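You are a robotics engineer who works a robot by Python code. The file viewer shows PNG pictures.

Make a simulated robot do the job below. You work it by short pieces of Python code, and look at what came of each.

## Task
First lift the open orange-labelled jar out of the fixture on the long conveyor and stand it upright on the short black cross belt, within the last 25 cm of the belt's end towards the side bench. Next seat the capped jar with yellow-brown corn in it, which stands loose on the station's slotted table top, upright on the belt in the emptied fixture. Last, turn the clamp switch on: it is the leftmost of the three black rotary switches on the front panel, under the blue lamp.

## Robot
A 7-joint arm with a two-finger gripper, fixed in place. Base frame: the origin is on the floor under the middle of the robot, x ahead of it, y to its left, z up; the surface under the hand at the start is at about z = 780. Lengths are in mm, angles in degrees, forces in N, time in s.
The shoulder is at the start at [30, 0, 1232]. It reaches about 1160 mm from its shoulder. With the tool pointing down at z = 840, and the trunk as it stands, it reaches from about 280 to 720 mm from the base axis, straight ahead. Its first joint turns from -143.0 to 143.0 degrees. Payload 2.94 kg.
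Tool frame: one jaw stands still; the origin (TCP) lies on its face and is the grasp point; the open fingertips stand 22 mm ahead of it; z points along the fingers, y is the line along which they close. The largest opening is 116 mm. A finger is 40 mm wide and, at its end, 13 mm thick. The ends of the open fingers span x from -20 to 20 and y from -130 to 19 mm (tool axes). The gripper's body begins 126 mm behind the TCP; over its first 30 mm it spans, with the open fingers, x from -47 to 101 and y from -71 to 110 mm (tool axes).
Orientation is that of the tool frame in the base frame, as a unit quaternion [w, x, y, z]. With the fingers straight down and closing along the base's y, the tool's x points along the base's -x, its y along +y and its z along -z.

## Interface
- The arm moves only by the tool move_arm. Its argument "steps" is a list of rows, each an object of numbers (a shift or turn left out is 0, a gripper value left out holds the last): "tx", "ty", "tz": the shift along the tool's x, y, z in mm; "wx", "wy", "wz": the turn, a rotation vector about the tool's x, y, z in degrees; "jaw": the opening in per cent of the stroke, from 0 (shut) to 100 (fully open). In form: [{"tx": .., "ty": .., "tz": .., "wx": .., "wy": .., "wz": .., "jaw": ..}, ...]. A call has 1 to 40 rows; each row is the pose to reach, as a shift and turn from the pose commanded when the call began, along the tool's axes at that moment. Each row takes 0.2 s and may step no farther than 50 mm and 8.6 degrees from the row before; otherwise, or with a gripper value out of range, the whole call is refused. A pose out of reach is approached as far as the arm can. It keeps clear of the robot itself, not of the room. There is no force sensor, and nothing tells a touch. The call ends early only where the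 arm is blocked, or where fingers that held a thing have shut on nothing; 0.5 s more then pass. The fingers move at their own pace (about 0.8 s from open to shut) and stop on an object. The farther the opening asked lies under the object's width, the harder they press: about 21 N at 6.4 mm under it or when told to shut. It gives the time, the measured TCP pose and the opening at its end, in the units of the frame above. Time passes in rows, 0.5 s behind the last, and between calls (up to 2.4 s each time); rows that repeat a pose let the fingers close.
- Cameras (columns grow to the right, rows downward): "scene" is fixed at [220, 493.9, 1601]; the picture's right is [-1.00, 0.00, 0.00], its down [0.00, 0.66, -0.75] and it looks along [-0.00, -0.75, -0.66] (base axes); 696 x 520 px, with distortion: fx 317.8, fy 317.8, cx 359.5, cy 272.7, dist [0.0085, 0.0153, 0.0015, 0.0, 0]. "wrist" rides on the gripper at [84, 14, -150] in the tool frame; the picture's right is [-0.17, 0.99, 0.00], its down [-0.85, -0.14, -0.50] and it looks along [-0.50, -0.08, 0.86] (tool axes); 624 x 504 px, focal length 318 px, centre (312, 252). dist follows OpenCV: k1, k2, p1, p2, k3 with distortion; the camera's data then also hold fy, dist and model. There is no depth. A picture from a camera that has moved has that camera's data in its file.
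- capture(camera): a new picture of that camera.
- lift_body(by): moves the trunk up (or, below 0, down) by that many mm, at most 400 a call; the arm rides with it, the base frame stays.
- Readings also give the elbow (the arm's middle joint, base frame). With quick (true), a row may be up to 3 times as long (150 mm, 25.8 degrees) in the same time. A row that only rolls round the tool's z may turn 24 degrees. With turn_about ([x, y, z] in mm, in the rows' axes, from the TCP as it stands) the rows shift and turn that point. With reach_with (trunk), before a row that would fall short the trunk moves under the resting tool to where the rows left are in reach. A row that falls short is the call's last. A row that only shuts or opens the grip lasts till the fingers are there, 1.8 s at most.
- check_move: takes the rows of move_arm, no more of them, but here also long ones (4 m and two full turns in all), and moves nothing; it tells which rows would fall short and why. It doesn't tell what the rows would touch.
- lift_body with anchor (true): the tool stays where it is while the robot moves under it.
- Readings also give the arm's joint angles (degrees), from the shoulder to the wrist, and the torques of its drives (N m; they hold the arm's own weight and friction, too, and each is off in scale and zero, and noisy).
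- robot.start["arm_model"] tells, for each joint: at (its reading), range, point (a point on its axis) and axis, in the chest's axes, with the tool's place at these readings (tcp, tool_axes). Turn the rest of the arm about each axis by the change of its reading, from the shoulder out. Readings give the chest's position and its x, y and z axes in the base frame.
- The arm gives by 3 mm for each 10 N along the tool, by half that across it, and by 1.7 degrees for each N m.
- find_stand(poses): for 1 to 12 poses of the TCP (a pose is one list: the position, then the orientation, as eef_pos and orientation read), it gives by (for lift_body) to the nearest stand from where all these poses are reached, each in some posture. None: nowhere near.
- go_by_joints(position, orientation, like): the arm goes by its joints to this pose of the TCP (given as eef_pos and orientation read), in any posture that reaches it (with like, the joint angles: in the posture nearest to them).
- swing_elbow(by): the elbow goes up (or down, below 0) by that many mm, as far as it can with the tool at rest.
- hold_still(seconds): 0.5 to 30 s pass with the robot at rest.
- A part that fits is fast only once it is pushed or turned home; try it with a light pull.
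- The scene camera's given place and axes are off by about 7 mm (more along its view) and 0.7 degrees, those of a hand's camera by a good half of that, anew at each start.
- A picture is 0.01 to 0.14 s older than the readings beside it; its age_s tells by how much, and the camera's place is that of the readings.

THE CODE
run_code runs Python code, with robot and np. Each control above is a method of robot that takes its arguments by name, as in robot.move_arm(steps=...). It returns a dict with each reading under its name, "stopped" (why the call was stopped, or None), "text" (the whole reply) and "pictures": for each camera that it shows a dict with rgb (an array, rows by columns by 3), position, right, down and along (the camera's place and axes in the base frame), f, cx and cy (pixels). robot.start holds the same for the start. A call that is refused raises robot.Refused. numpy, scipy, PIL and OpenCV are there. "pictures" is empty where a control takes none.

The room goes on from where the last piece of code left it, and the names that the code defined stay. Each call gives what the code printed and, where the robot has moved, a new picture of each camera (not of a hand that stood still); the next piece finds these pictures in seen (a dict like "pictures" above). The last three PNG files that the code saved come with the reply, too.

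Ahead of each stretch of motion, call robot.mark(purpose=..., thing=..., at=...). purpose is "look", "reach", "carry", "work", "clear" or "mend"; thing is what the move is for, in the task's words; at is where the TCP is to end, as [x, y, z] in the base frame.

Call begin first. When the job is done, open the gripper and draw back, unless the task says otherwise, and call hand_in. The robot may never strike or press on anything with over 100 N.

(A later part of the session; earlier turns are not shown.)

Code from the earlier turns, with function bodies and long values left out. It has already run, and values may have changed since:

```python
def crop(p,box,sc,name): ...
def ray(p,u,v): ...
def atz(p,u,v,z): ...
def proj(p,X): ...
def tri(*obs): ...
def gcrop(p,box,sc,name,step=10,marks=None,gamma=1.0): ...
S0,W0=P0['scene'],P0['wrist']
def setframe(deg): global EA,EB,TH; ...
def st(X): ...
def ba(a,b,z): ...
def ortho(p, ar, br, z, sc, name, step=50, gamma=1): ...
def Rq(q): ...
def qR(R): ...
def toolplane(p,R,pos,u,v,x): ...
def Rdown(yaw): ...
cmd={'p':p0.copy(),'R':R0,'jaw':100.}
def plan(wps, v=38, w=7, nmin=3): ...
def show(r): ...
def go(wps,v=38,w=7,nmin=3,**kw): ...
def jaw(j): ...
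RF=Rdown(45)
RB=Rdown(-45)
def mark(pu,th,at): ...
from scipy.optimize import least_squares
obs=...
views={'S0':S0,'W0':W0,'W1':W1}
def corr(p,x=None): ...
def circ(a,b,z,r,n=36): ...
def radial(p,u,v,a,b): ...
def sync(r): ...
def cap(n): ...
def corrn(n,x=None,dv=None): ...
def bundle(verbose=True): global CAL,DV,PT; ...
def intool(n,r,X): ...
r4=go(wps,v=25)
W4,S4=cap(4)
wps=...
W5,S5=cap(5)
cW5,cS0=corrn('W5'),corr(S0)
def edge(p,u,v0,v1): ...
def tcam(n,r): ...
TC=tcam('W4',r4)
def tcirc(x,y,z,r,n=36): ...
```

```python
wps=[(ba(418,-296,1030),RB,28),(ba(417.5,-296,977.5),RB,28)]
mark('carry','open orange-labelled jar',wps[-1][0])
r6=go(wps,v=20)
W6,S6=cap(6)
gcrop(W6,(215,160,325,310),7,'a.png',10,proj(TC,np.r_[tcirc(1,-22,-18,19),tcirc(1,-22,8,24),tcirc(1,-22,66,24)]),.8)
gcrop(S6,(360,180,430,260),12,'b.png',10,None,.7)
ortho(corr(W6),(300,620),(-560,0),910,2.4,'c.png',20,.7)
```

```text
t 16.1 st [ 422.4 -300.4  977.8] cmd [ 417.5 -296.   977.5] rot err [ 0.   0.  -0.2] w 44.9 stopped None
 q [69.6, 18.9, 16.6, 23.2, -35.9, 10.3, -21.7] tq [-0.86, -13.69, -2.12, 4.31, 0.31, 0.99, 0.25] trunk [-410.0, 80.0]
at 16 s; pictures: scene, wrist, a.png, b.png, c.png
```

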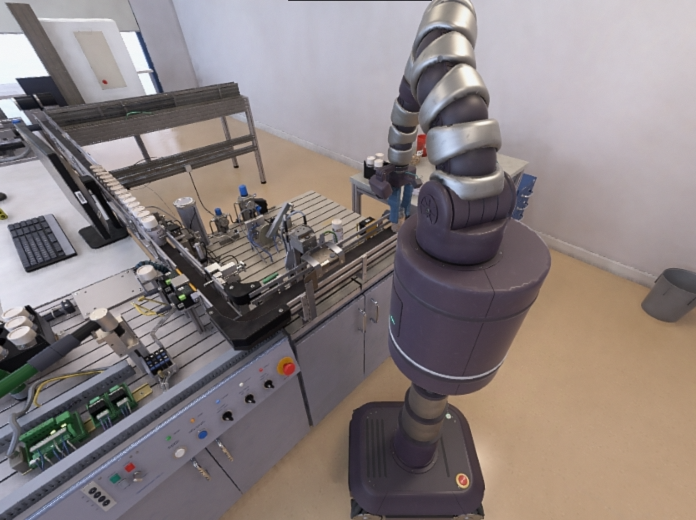

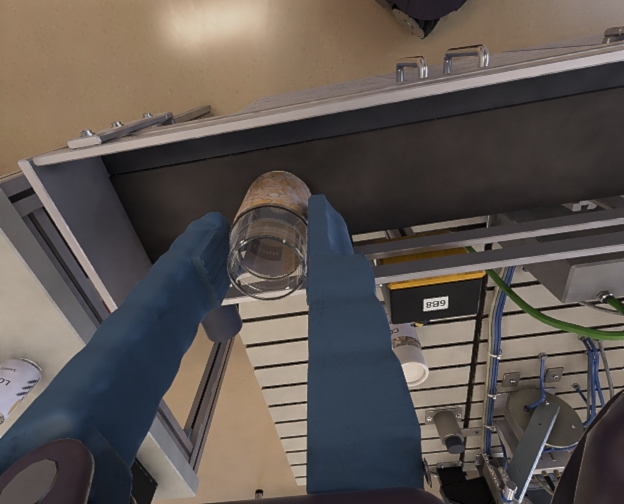

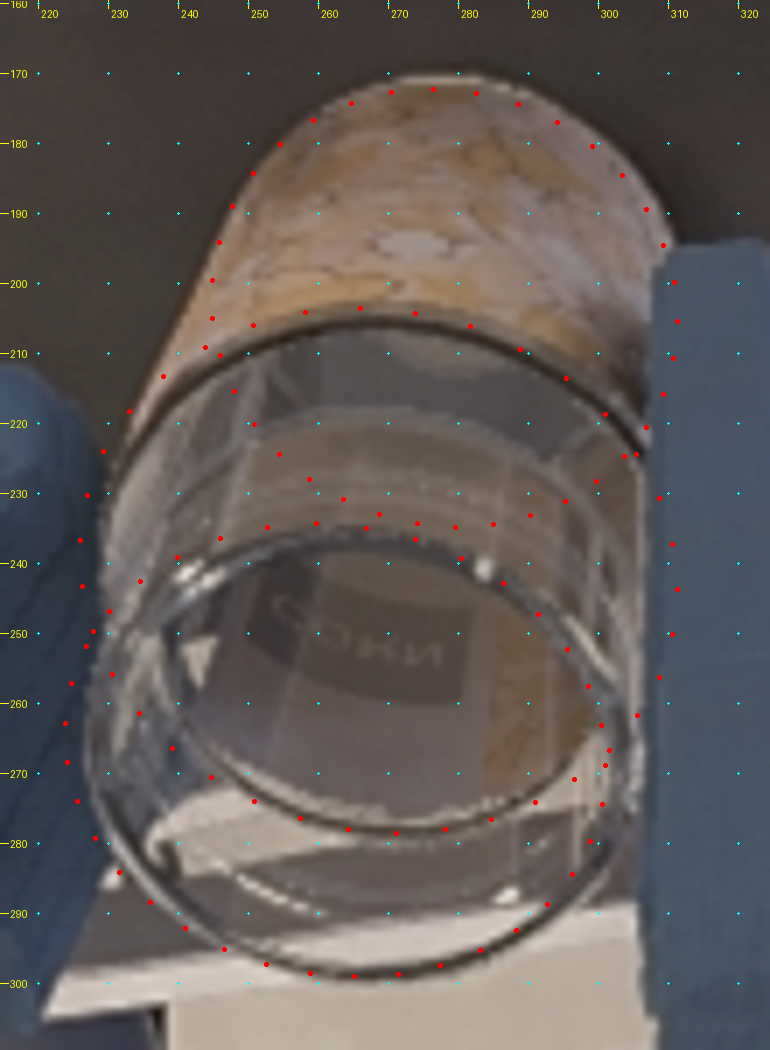

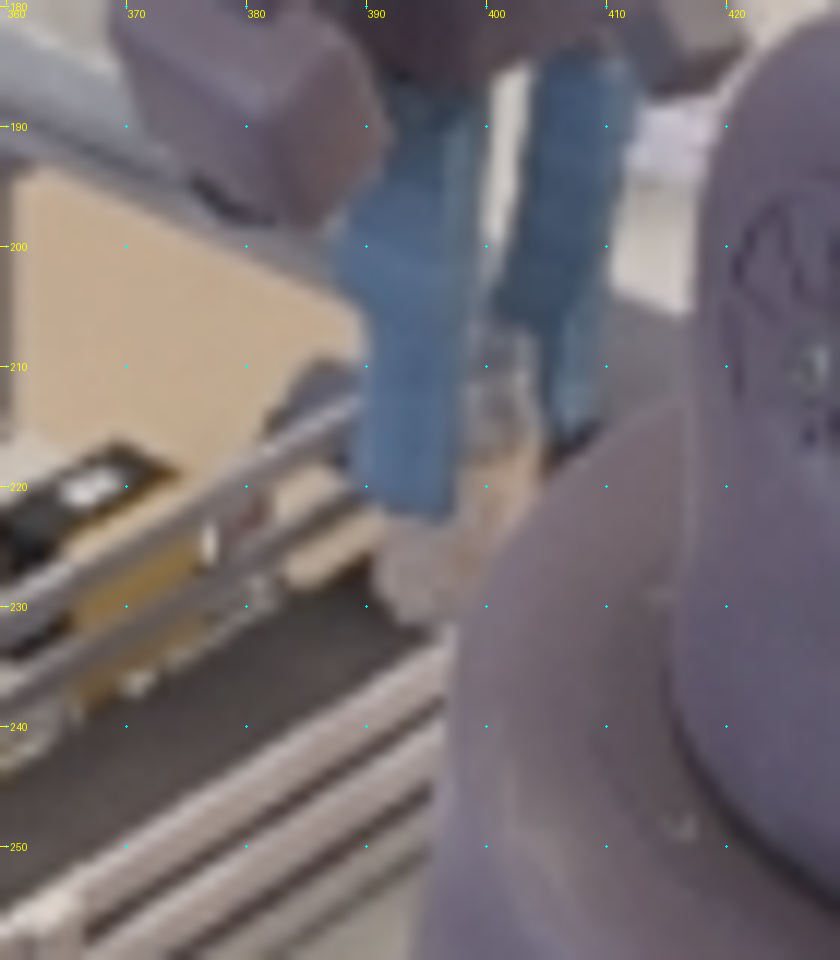

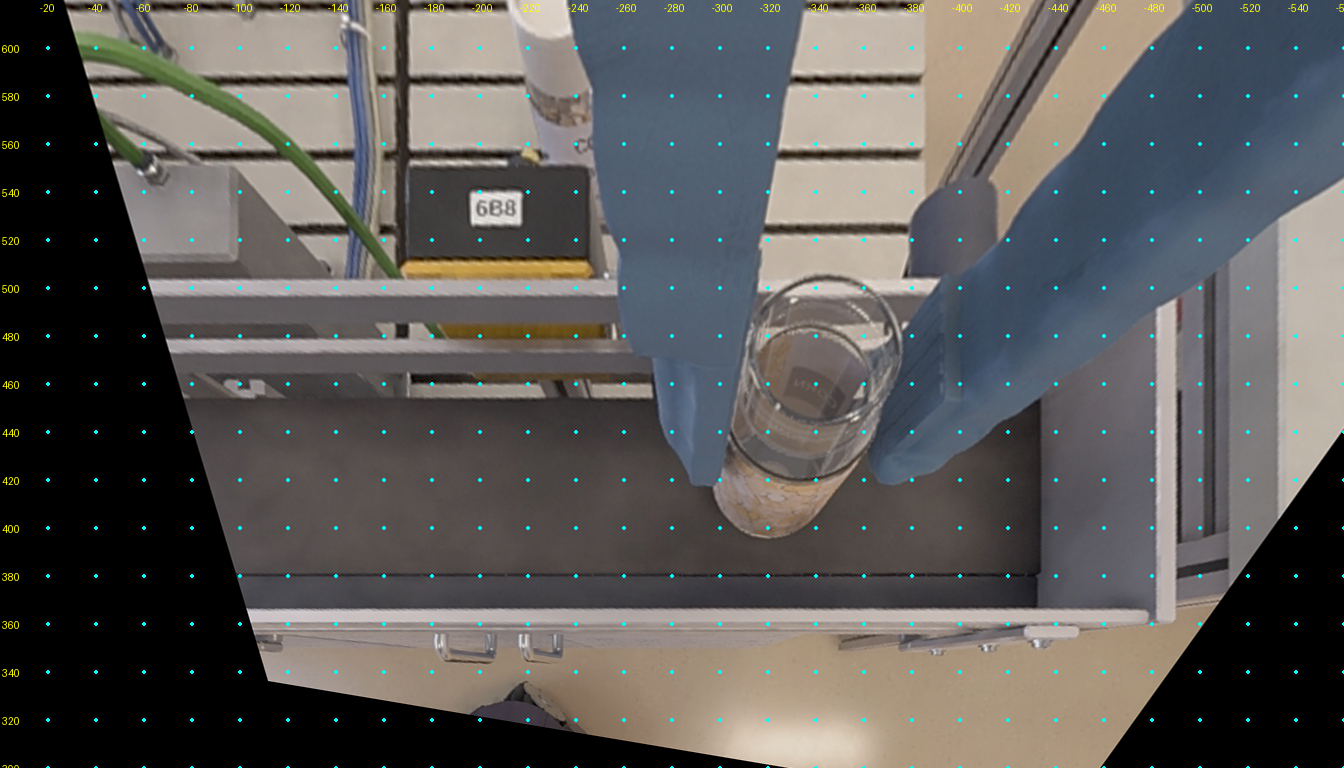

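```python
for k,v in {'6B8':(436.3,304),'cap':(413.5,373.5),'sA':(511.8,379.5),'sB':(553.3,376.5)}.items(): print(k,proj(corr(W6),PT[k]),v)
cW0=corrn('W0');cW6=corr(W6)
for uv in [(120.3,62),(133,48.5),(156.3,74),(144,89.7),(123,53.5),(152,86.5)]: 
    X=st(atz(cW0,*uv,883));print(X,np.hypot(X[0]-661,X[1]+223.4))
m=np.r_[circ(661,-223.4,883,21.5),circ(661,-223.4,850,21.5),circ(661,-223.4,783,24)]
gcrop(W0,(100,25,220,115),9,'a.png',10,proj(cW0,m))
gcrop(W6,(370,305,450,400),10,'b.png',10,proj(cW6,m))
gcrop(S0,(320,210,355,255),20,'c.png',10,proj(cS0,m))
```

```text
6B8 [436.5 307.8] (436.3, 304)
cap [409.4 375.9] (413.5, 373.5)
sA [511.5 382.5] (511.8, 379.5)
sB [554.3 377.7] (553.3, 376.5)
[ 666.1 -243.   883. ] 20.285709662429444
[ 644.4 -235.5  883. ] 20.531729321930765
[ 653.5 -204.1  883. ] 20.736890210138572
[ 678.1 -210.   883. ] 21.763388565543753
[ 655.9 -243.3  883. ] 20.533502848990025
[ 669.2 -203.3  883. ] 21.68743254314893
at 16 s; pictures: a.png, b.png, c.png
```

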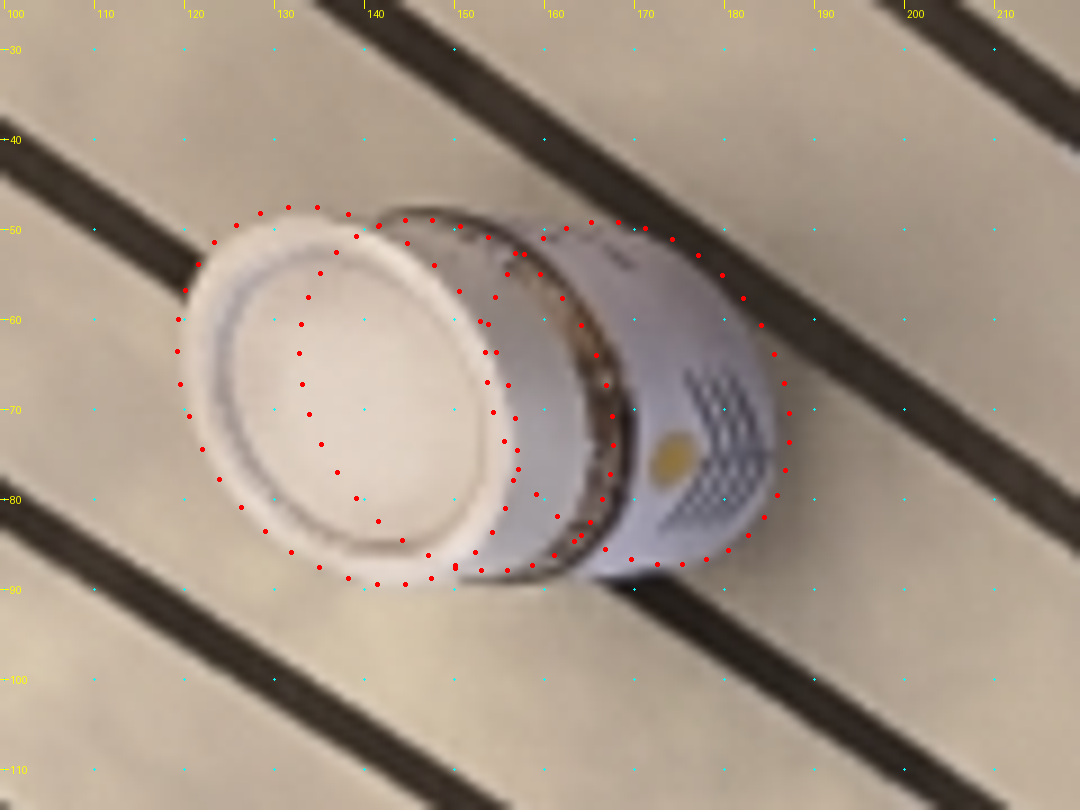

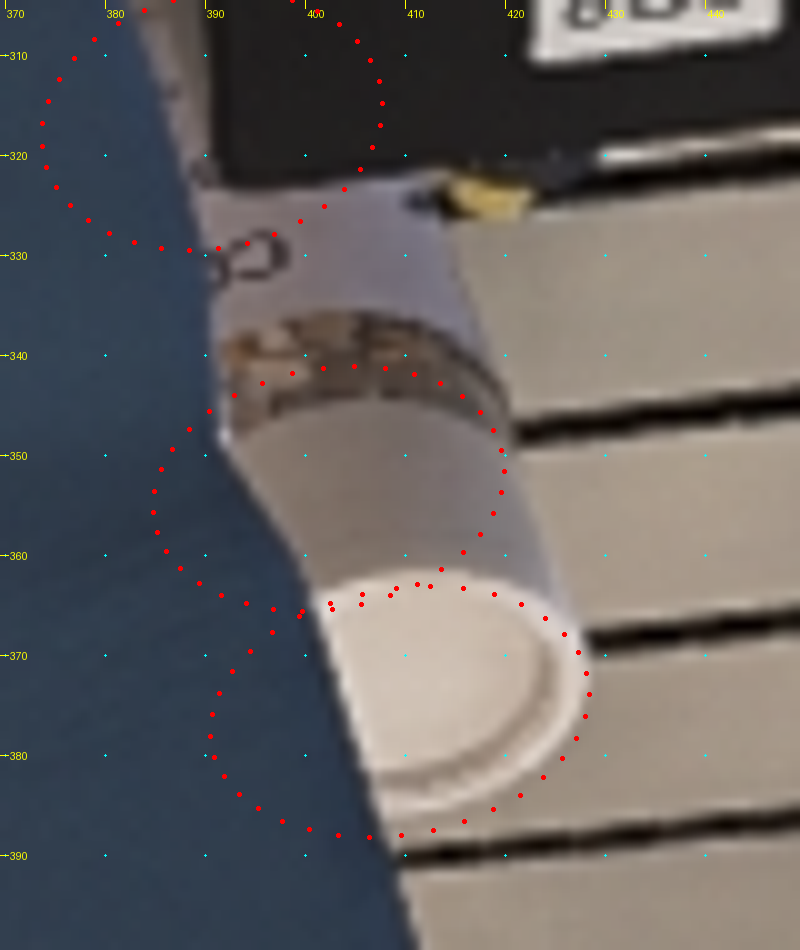

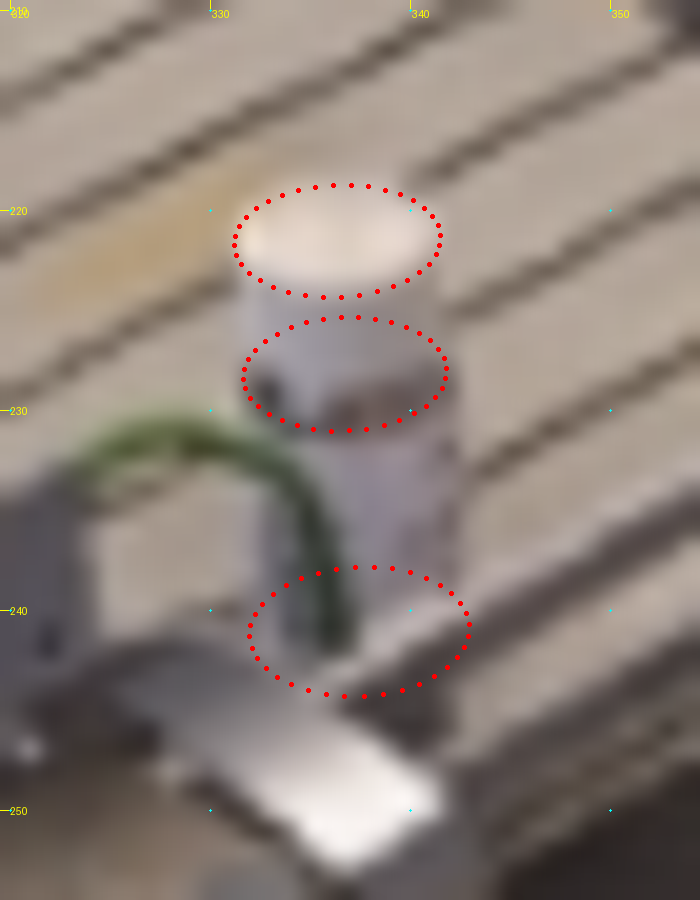

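```python
mark('clear','open orange-labelled jar',ba(417.5,-293,980))
rows,y=plan([(ba(417.5,-295,980),RB,60)],nmin=3)
for r_,j in zip(rows,[48,60,60]): r_['jaw']=j
r=robot.move_arm(steps=rows);cmd.update(p=ba(417.5,-295,980),jaw=60);show(r)
wps=[(ba(417.5,-291,1000),RB,62),(ba(425,-288,1042),RB,64),(ba(540,-235,1050),RB,66),(ba(645,-193,995),RB,68),(ba(657,-190,940),RB,68)]
mark('reach','capped jar with corn',wps[-1][0])
r7=go(wps,v=34)
W7,S7=cap(7)
m=np.r_[circ(661,-223.4,883,21),circ(661,-223.4,783,24)]
gcrop(W7,(180,130,340,290),6,'a.png',10,proj(corr(W7),m),.9)
gcrop(S7,(360,180,430,260),12,'b.png',10,None,.7)
```

```text
t 17.1 st [ 420.4 -297.1  978.6] cmd [ 417.5 -295.   980. ] rot err [ 0.1  0.2 -0.1] w 69.9 stopped None
 q [70.0, 18.8, 16.3, 23.4, -36.1, 10.2, -21.0] tq [-1.37, -23.91, -3.39, -2.48, 0.21, -0.1, 0.25] trunk [-410.0, 80.0]
t 21.0 st [ 660.9 -192.4  939.7] cmd [ 657. -190.  940.] rot err [-0.2  0.1 -0.1] w 77.6 stopped None
 q [46.5, 29.2, 12.0, 7.2, -0.9, 21.2, -25.2] tq [-0.76, -28.49, -1.49, -5.42, 0.09, -0.16, 0.31] trunk [-410.0, 80.0]
at 21 s; pictures: scene, wrist, a.png, b.png
```

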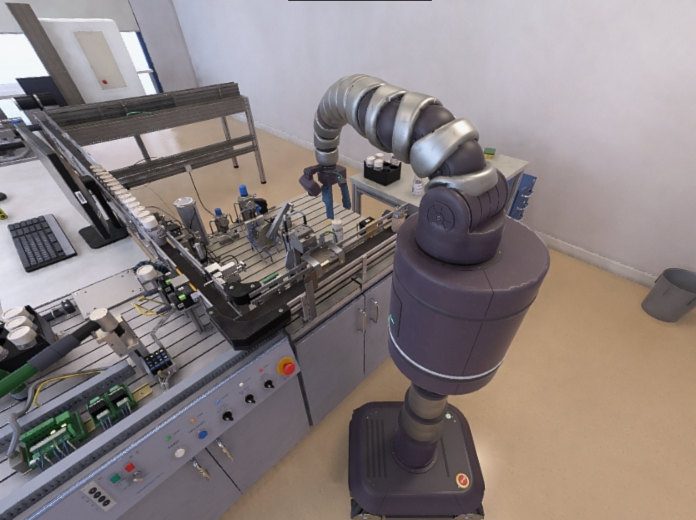

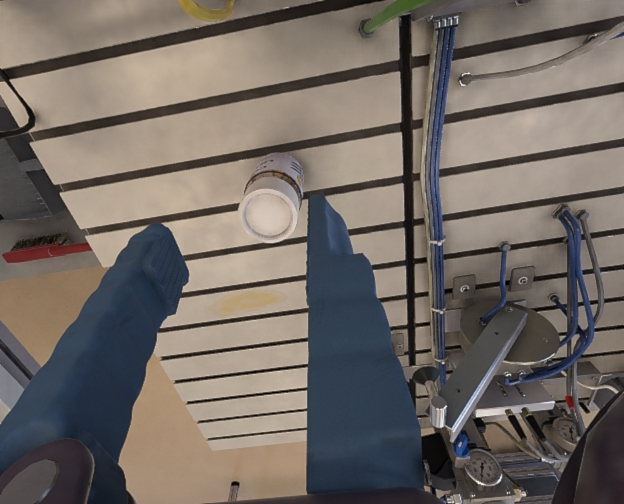

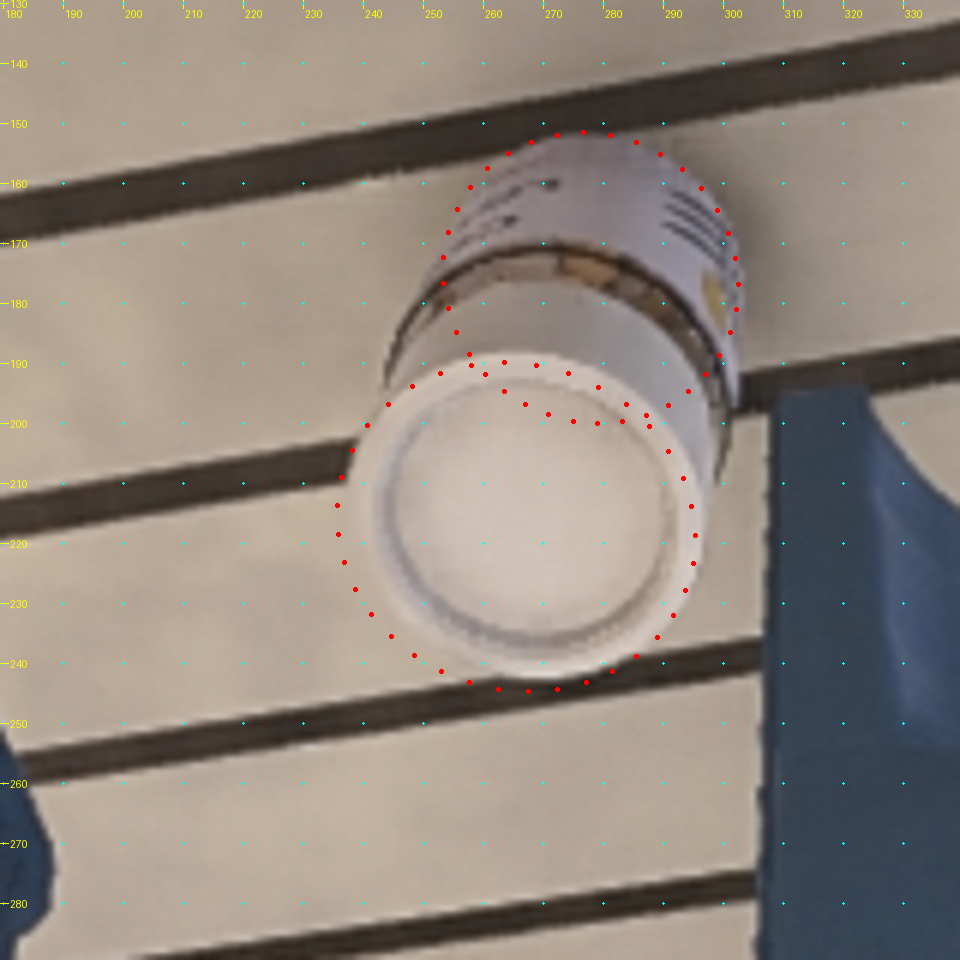

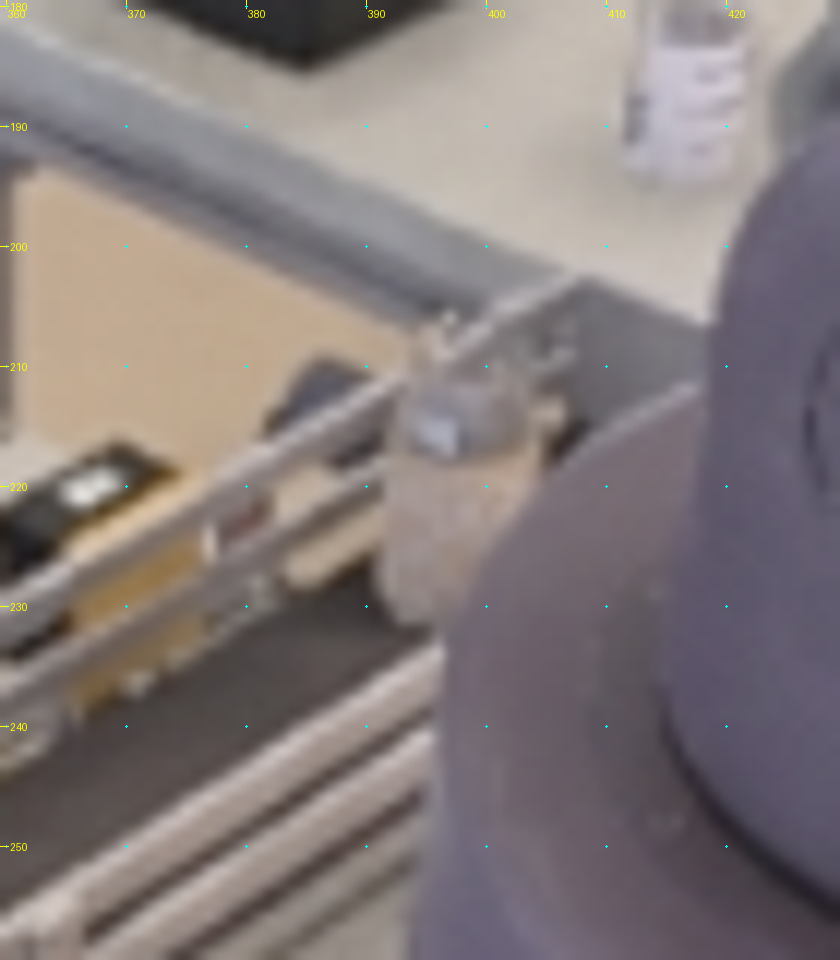

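```python
for k,v in {'cap':(267.3,215.3),'sA':(464.3,288.7),'sB':(523.3,280.7)}.items(): obs[k].append(('W7',*v))
bundle(False);print(st(PT['cap']),st(PT['sA']),intool('W7',r7,PT['cap']))
wps=[(ba(656.5,-191.5,890),RB,63),(ba(656.5,-193.5,851),RB,58)]
mark('reach','capped jar with corn',wps[-1][0])
r8=go(wps,v=25)
W8,S8=cap(8)
a_,b_,z_=st(PT['cap'])
m=np.r_[circ(a_,b_,z_,21),circ(a_,b_,783,24),circ(a_,b_,842,24)]
gcrop(W8,(180,150,340,350),5,'a.png',10,proj(corr(W8),m),.9)
```

```text
cal [-0.22, 5.44, -10.42, -0.29, 0.05, 0.06, 2.31, 1.59, 0.92, 0.06, 0.07, 0.17]
W0 [-0.6  0.5 -0.7] [0.06, -0.04, -0.06]
W1 [ 0.2  0.  -0.2] [-0.0, 0.06, 0.05]
W2 [-0.6 -0.4  0.1] [0.02, -0.04, 0.0]
W4 [ 0.  -0.1  0.6] [-0.01, 0.01, -0.0]
W5 [ 0.7  0.1 -0.2] [0.04, 0.04, -0.06]
W7 [ 0.5 -0.5  0.5] [-0.03, 0.0, 0.04]
[ 660.7 -222.1  882.1] [830.5 -35.3 786.2] [  0.8 -29.4  58.1]
t 22.7 st [ 659.3 -195.2  850.7] cmd [ 656.5 -193.5  851. ] rot err [-0.3  0.2 -0.1] w 67.7 stopped None
 q [48.6, 34.2, 10.2, 3.8, 4.9, 21.2, -25.8] tq [-1.2, -28.09, -0.34, -7.25, -0.08, 0.28, 0.33] trunk [-410.0, 80.0]
at 23 s; pictures: scene, wrist, a.png
```

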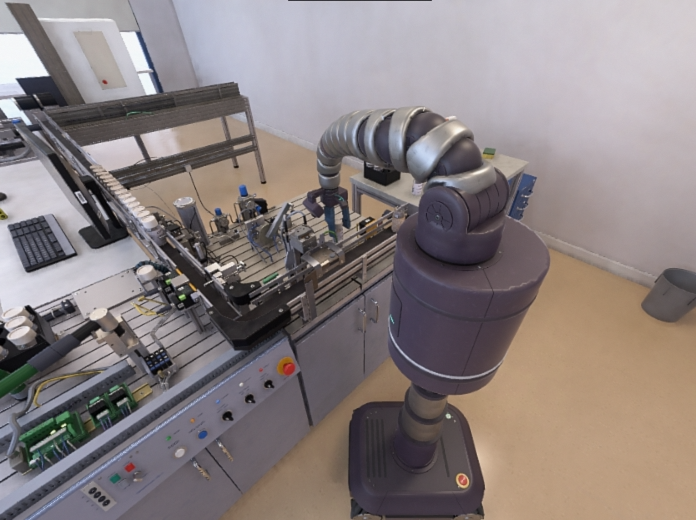

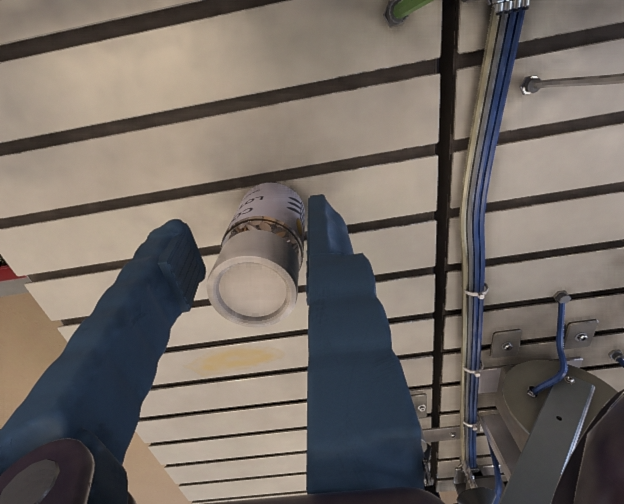

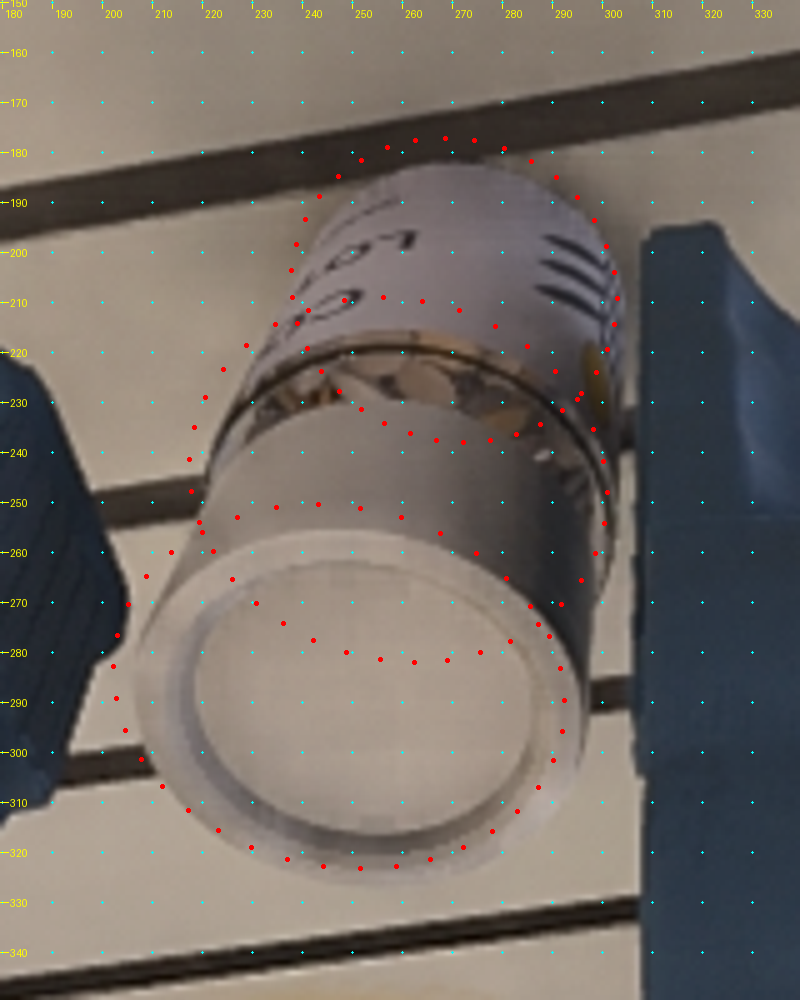

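```python
for k,v in {'cap':(252,288.5),'sA':(509,346.5),'sB':(583,337.3)}.items(): obs[k].append(('W8',*v))
bundle(False);print(st(PT['cap']),st(PT['sA']),intool('W8',r8,PT['cap']))
wps=[(ba(660,-196.3,851),RB,48)]
mark('reach','capped jar with corn',wps[-1][0])
rows,y=plan(wps,nmin=2)
rows+= [dict(rows[-1],jaw=42),dict(rows[-1],jaw=28)]
r9=robot.move_arm(steps=rows);cmd.update(p=wps[-1][0],jaw=28);show(r9)
W9,S9=cap(9)
gcrop(W9,(180,150,340,350),5,'a.png',10,None,.8)
```

```text
cal [-0.45, 5.74, -9.45, -0.27, 0.02, 0.07, 2.4, 1.95, 1.12, 0.07, 0.11, 0.13]
W0 [-0.7  0.7 -0.9] [0.06, -0.06, -0.07]
W1 [ 0.2  0.  -0.1] [-0.0, 0.06, 0.04]
W2 [-0.7 -0.4  0.2] [0.02, -0.04, -0.0]
W4 [ 0.  -0.1  0.7] [-0.01, 0.01, -0.01]
W5 [ 0.7  0.3 -0.2] [0.06, -0.02, -0.05]
W7 [0.2 0.2 0.8] [-0.01, -0.07, 0.03]
W8 [ 0.4 -1.2 -0.3] [-0.01, 0.18, 0.03]
[ 661.  -221.2  882.1] [828.8 -34.7 789.1] [ -1.3 -24.4 -31.9]
t 24.3 st [ 662.8 -197.9  849.8] cmd [ 660.  -196.3  851. ] rot err [ 0.   0.1 -0.2] w 45.6 stopped None
 q [48.8, 34.5, 10.1, 3.1, 5.1, 21.5, -25.7] tq [-0.88, -30.33, -0.32, -6.81, -0.01, -0.38, 0.29] trunk [-410.0, 80.0]
at 24 s; pictures: scene, wrist, a.png
```

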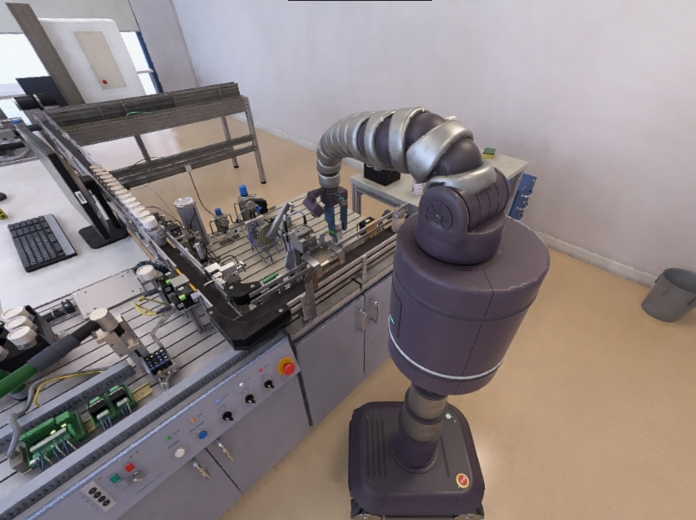

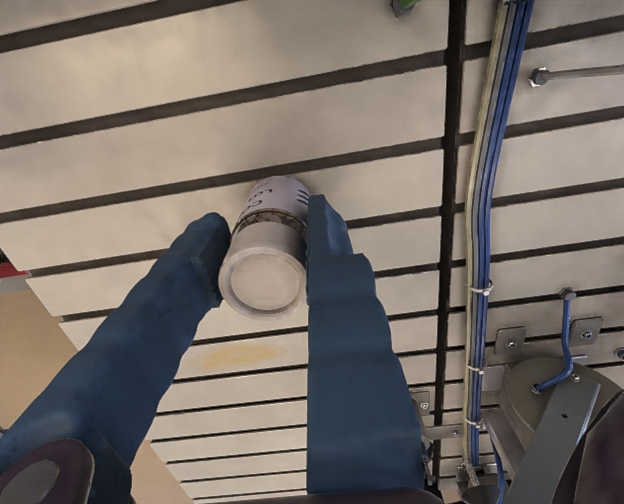

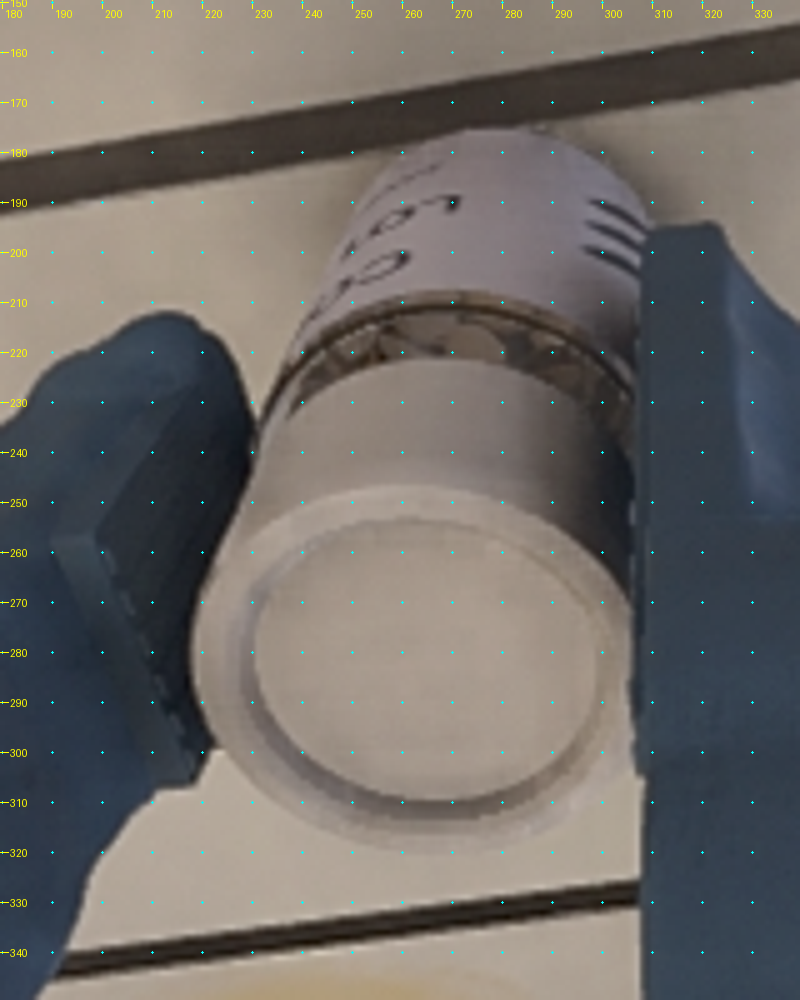

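```python
wps=[(ba(660,-196,900),RB,28),(ba(656,-170,1030),Rdown(-38),28),(ba(648,-70,1140),Rdown(-18),28),(ba(642,80,1175),Rdown(10),28),(ba(630,250,1140),Rdown(35),28),(ba(617,353,1056),RF,28)]
rows,y=plan(wps);print(len(rows),robot.check_move(steps=rows)['text'])
mark('carry','capped jar with corn',wps[-1][0])
r10=go(wps)
W10,S10=cap(10)
gcrop(W10,(160,100,380,340),4.5,'a.png',10,None,.7)
gcrop(S10,(160,215,250,315),10,'b.png',10,None,.7)
```

```text
23 every row is in reach
t 29.4 st [ 618.2  349.8 1056.7] cmd [ 617.  353. 1056.] rot err [-0.2 -0.2 -0.4] w 45.6 stopped None
 q [23.2, 24.8, -5.1, 8.5, 3.1, 23.8, -59.7] tq [-0.44, -32.53, -0.81, -7.83, 0.14, -0.47, 0.32] trunk [-410.0, 80.0]
at 29 s; pictures: scene, wrist, a.png, b.png
```

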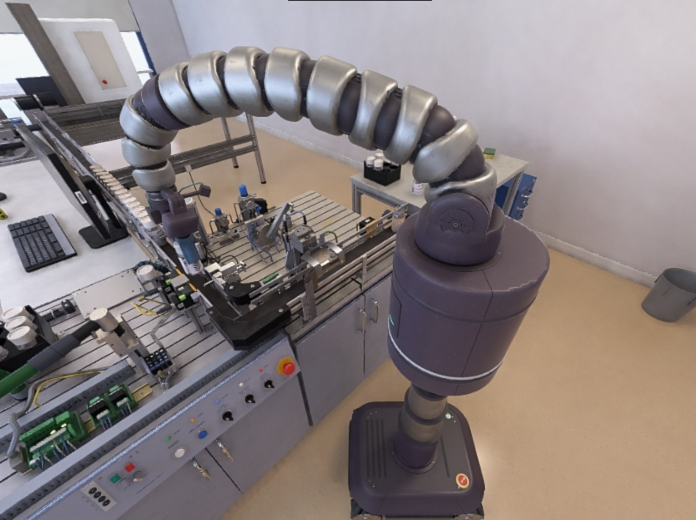

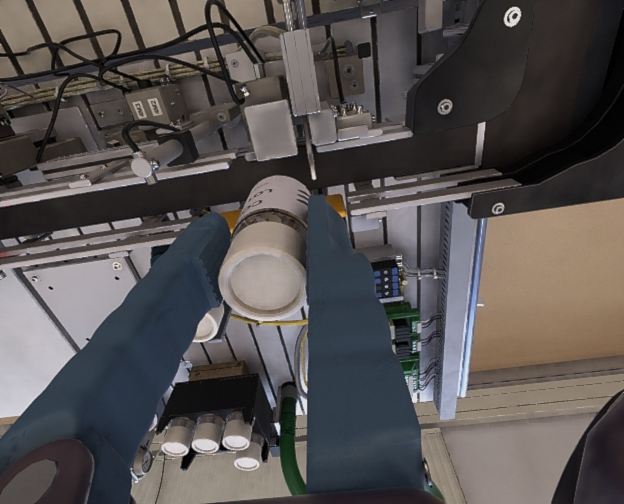

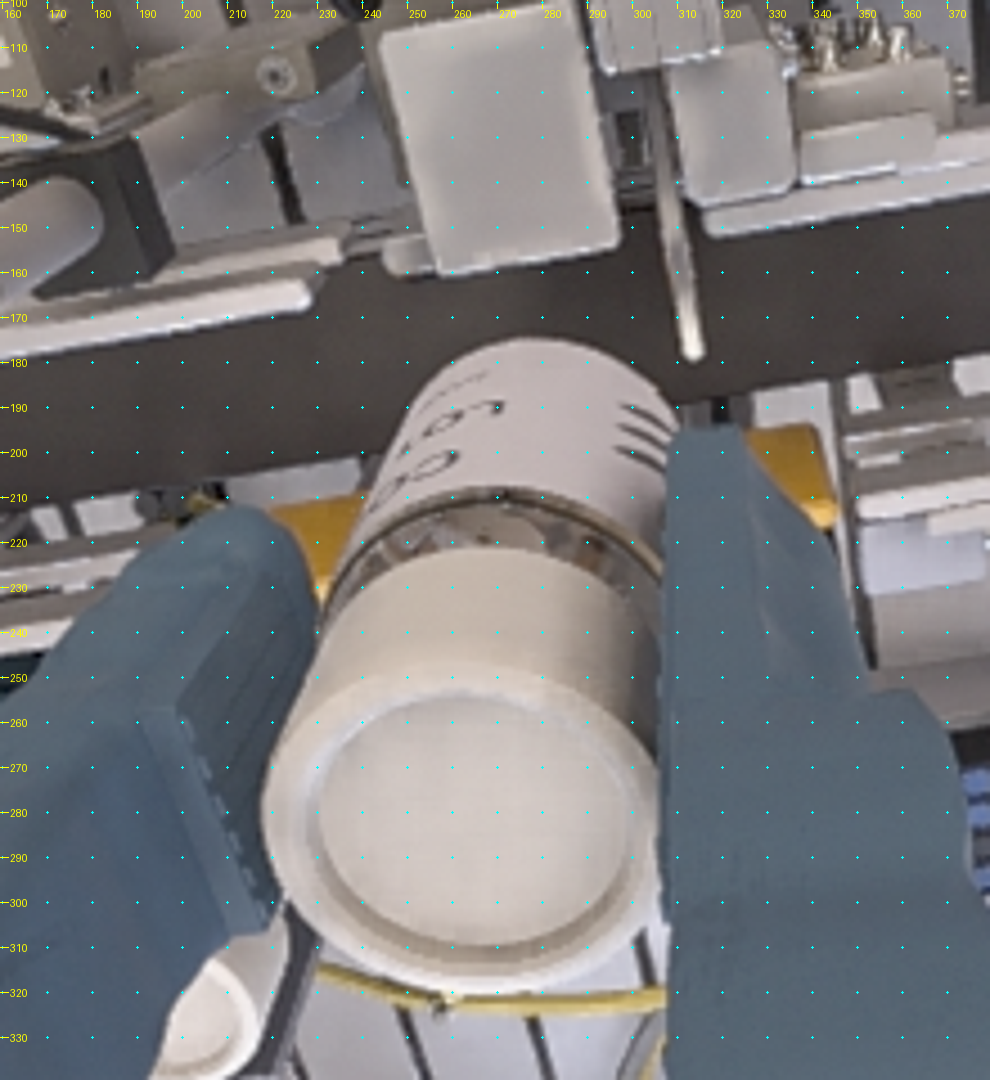

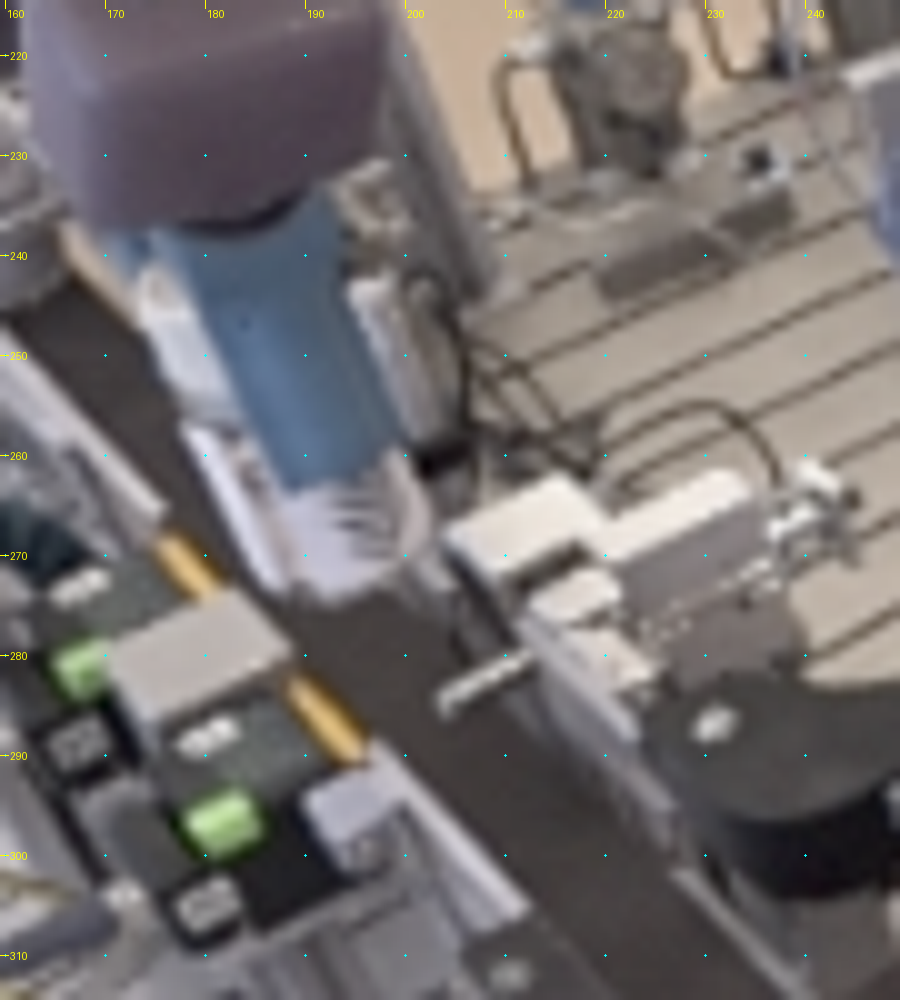

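```python
for k,v in {'screw1':(445.3,106.8),'screw2':(512.5,16.7),'screw3':(498,208.8),'wb1':(256.5,161.3),'wb2':(297.7,153.8)}.items(): obs[k].append(('W10',*v))
obs['pin']=[('S0',203.7,285),('W1',301.5,185.5),('W4',311.3,173.5),('W10',313.7,178.3)]
obs['rend']=[('W1',302.7,161.8),('W2',314,190.3),('W4',314.3,148.3),('W10',316.8,152.7)]
obs['clampend']=[('W1',236,170.3),('W2',216.5,202.7),('W4',246,156.8),('W10',245.5,160.8)]
bundle(False)
for k in ('pin','rend','clampend','wb1','wb2','gb1','mouth'): print(k,st(PT[k]),intool('W10',r10,PT[k]))
TC=tcam('W10',r10)
def fitc(cam,pts,r=None,z=None,x0=(0,-22,0,22)):
    def res(x):
        zz=x[2] if z is None else z; rr=x[3] if r is None else r
        return [np.hypot(*(atz(cam,u,v,zz)[:2]-x[:2]))-rr for u,v in pts]+[1e-4*(x[2]-x0[2]),1e-4*(x[3]-x0[3])]
    so=least_squares(res,x0);return so.x,np.abs(so.fun).max()
capp=[(217.7,280),(224,261),(240,250),(260,246.3),(285,251.3),(300,262),(266,320.3),(240,314),(223,298),(295,311)]
print('cap',fitc(TC,capp,z=-32.5))
print('bottom',fitc(TC,[(250,189),(260,178.7),(270,175.2),(280,174.7),(290,177),(300,182.5),(309,192)],z=64))
print('bottom1',fitc(TC,[(246,188),(250,183),(260,174.7),(270,171.5),(280,171.3),(290,174),(300,181.5),(307,192)],z=66))
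print('mouth1',fitc(TC,[(228.3,265),(237,244),(265,232.7),(295,243),(305.5,268),(296,288),(268,297.7),(240,289)],z=-18))
print('ring',fitc(TC,[(233,230),(240,221),(250,214),(260,211.2),(270,210.7),(280,211.8),(290,215.3),(300,222)],r=23))
print('ring1',fitc(TC,[(232,223),(240,214.3),(250,207.8),(260,205),(270,204.3),(280,205.5),(290,209.3),(300,216)],r=23))
```

```text
cal [-0.68, 5.78, -9.29, -0.27, 0.02, 0.09, 2.42, 2.09, 1.23, 0.06, 0.11, 0.14]
W0 [-0.6  0.6 -0.8] [0.05, -0.06, -0.08]
W1 [ 0.5 -0.1 -0.1] [-0.02, 0.04, 0.02]
W10 [-0.9  0.5 -0.1] [0.04, 0.04, 0.05]
W2 [-0.4 -0.5  0.4] [0.01, -0.04, -0.02]
W4 [ 0.3 -0.3  0.6] [-0.01, -0.01, -0.01]
W5 [ 0.7  0.3 -0.2] [0.06, -0.02, -0.05]
W7 [0.2 0.2 0.8] [-0.01, -0.07, 0.03]
W8 [ 0.4 -1.1 -0.3] [-0.01, 0.18, 0.03]
pin [613.2 351.7 942.3] [ -1.1   3.5 114.3]
rend [607.1 328.  956. ] [ 22.6   9.7 100.5]
clampend [661.5 324.2 961.6] [ 26.8 -44.5  94.7]
wb1 [651.7 323.8 969.9] [ 27.1 -34.8  86.4]
wb2 [620.8 323.2 970.3] [27.5 -3.9 86.2]
gb1 [679.1 378.6 963.6] [-27.5 -62.5  92.8]
mouth [640.5 353.3 995.5] [ -2.6 -23.6  61. ]
cap (array([ -1.6, -20.8,   0. ,  20.7]), np.float64(0.34383621678238896))
bottom (array([ -3.1, -22.4,   0. ,  24.5]), np.float64(0.27279011077836657))
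bottom1 (array([ -0.2, -23.8,   0. ,  23.7]), np.float64(0.2960052995238769))
mouth1 (array([ -1.1, -20.9,   0. ,  19.1]), np.float64(0.7265449956851882))
ring (array([ -2.5, -21.3,   2.7,  22. ]), np.float64(0.16515994463867756))
ring1 (array([  2.2, -20. ,  -1. ,  22. ]), np.float64(0.14282538396535216))
at 29 s; pictures: none, as the robot has not moved
```

```python
wps=[(ba(619,352.7,1036),RF,28),(ba(618.5,352.7,1000),RF,28),(ba(617.5,353,978),RF,28)]
mark('carry','capped jar with corn',wps[-1][0])
r11=go(wps,v=14)
W11,S11=cap(11)
gcrop(W11,(160,140,380,340),5,'a.png',10,None,.7)
gcrop(S11,(160,225,250,325),10,'b.png',10,None,.7)
```

```text
t 31.3 st [618.7 349.6 978.1] cmd [617.5 353.  978. ] rot err [-0.2 -0.1 -0.4] w 45.6 stopped None
 q [23.7, 27.6, -5.3, 8.0, 1.7, 21.7, -59.0] tq [-1.11, -35.48, -1.42, -12.1, 0.07, 0.35, 0.27] trunk [-410.0, 80.0]
at 31 s; pictures: scene, wrist, a.png, b.png
```

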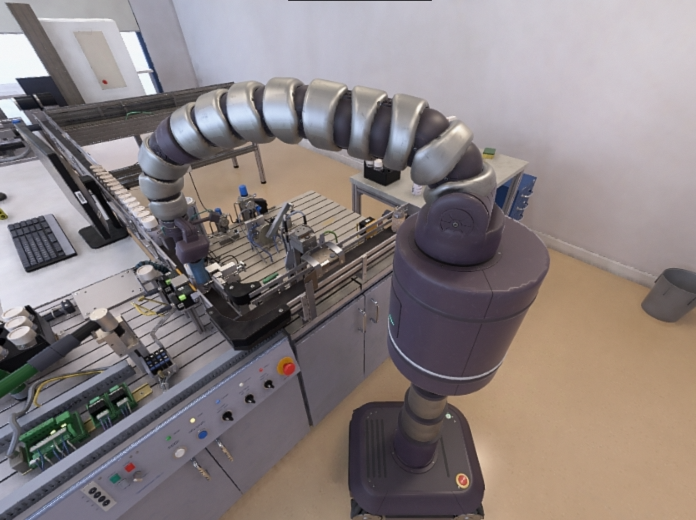

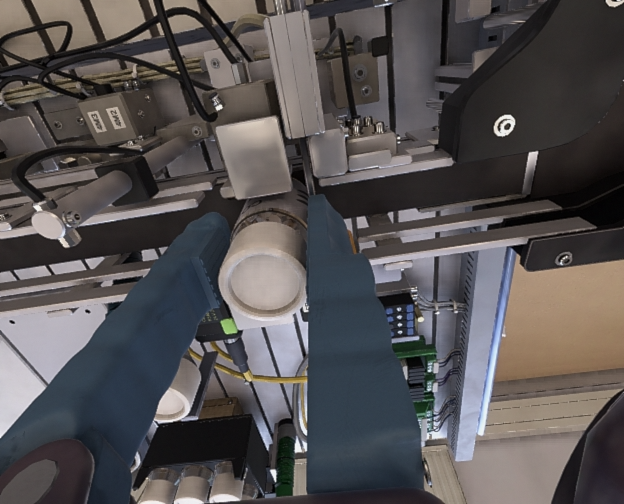

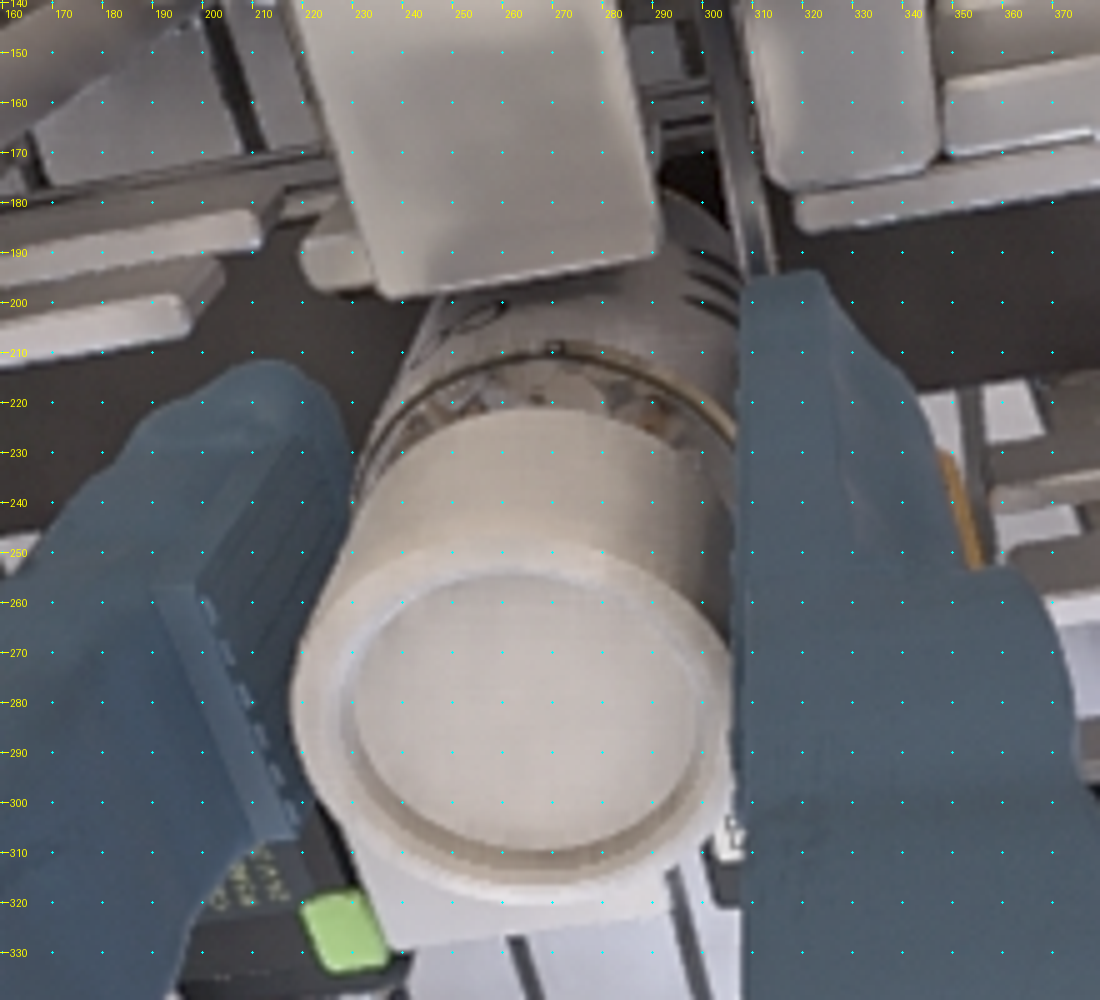

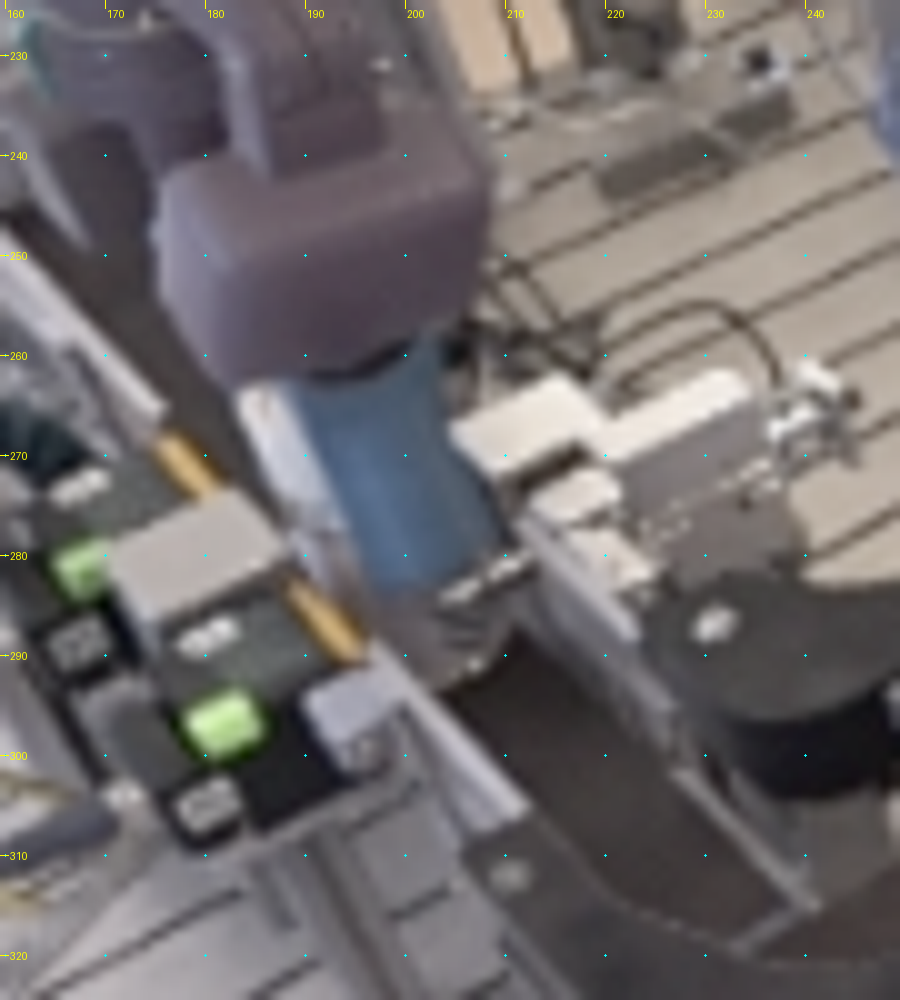

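```python
wps=[(ba(616.8,353.2,975.2),RF,28)]
mark('carry','capped jar with corn',wps[-1][0])
r12=go(wps,v=10,nmin=2)
W12,S12=cap(12)
gcrop(W12,(160,140,380,340),5,'a.png',10,None,.7)
gcrop(S12,(160,225,250,325),10,'b.png',10,None,.7)
```

```text
t 32.0 st [617.4 351.1 977.4] cmd [616.8 353.2 975.2] rot err [-0.2 -0.1 -0.4] w 45.6 stopped None
 q [23.6, 27.6, -5.4, 7.9, 1.6, 21.8, -58.9] tq [-1.13, -30.78, -1.36, 0.69, 0.15, -0.62, 0.31] trunk [-410.0, 80.0]
at 32 s; pictures: scene, wrist, a.png, b.png
```

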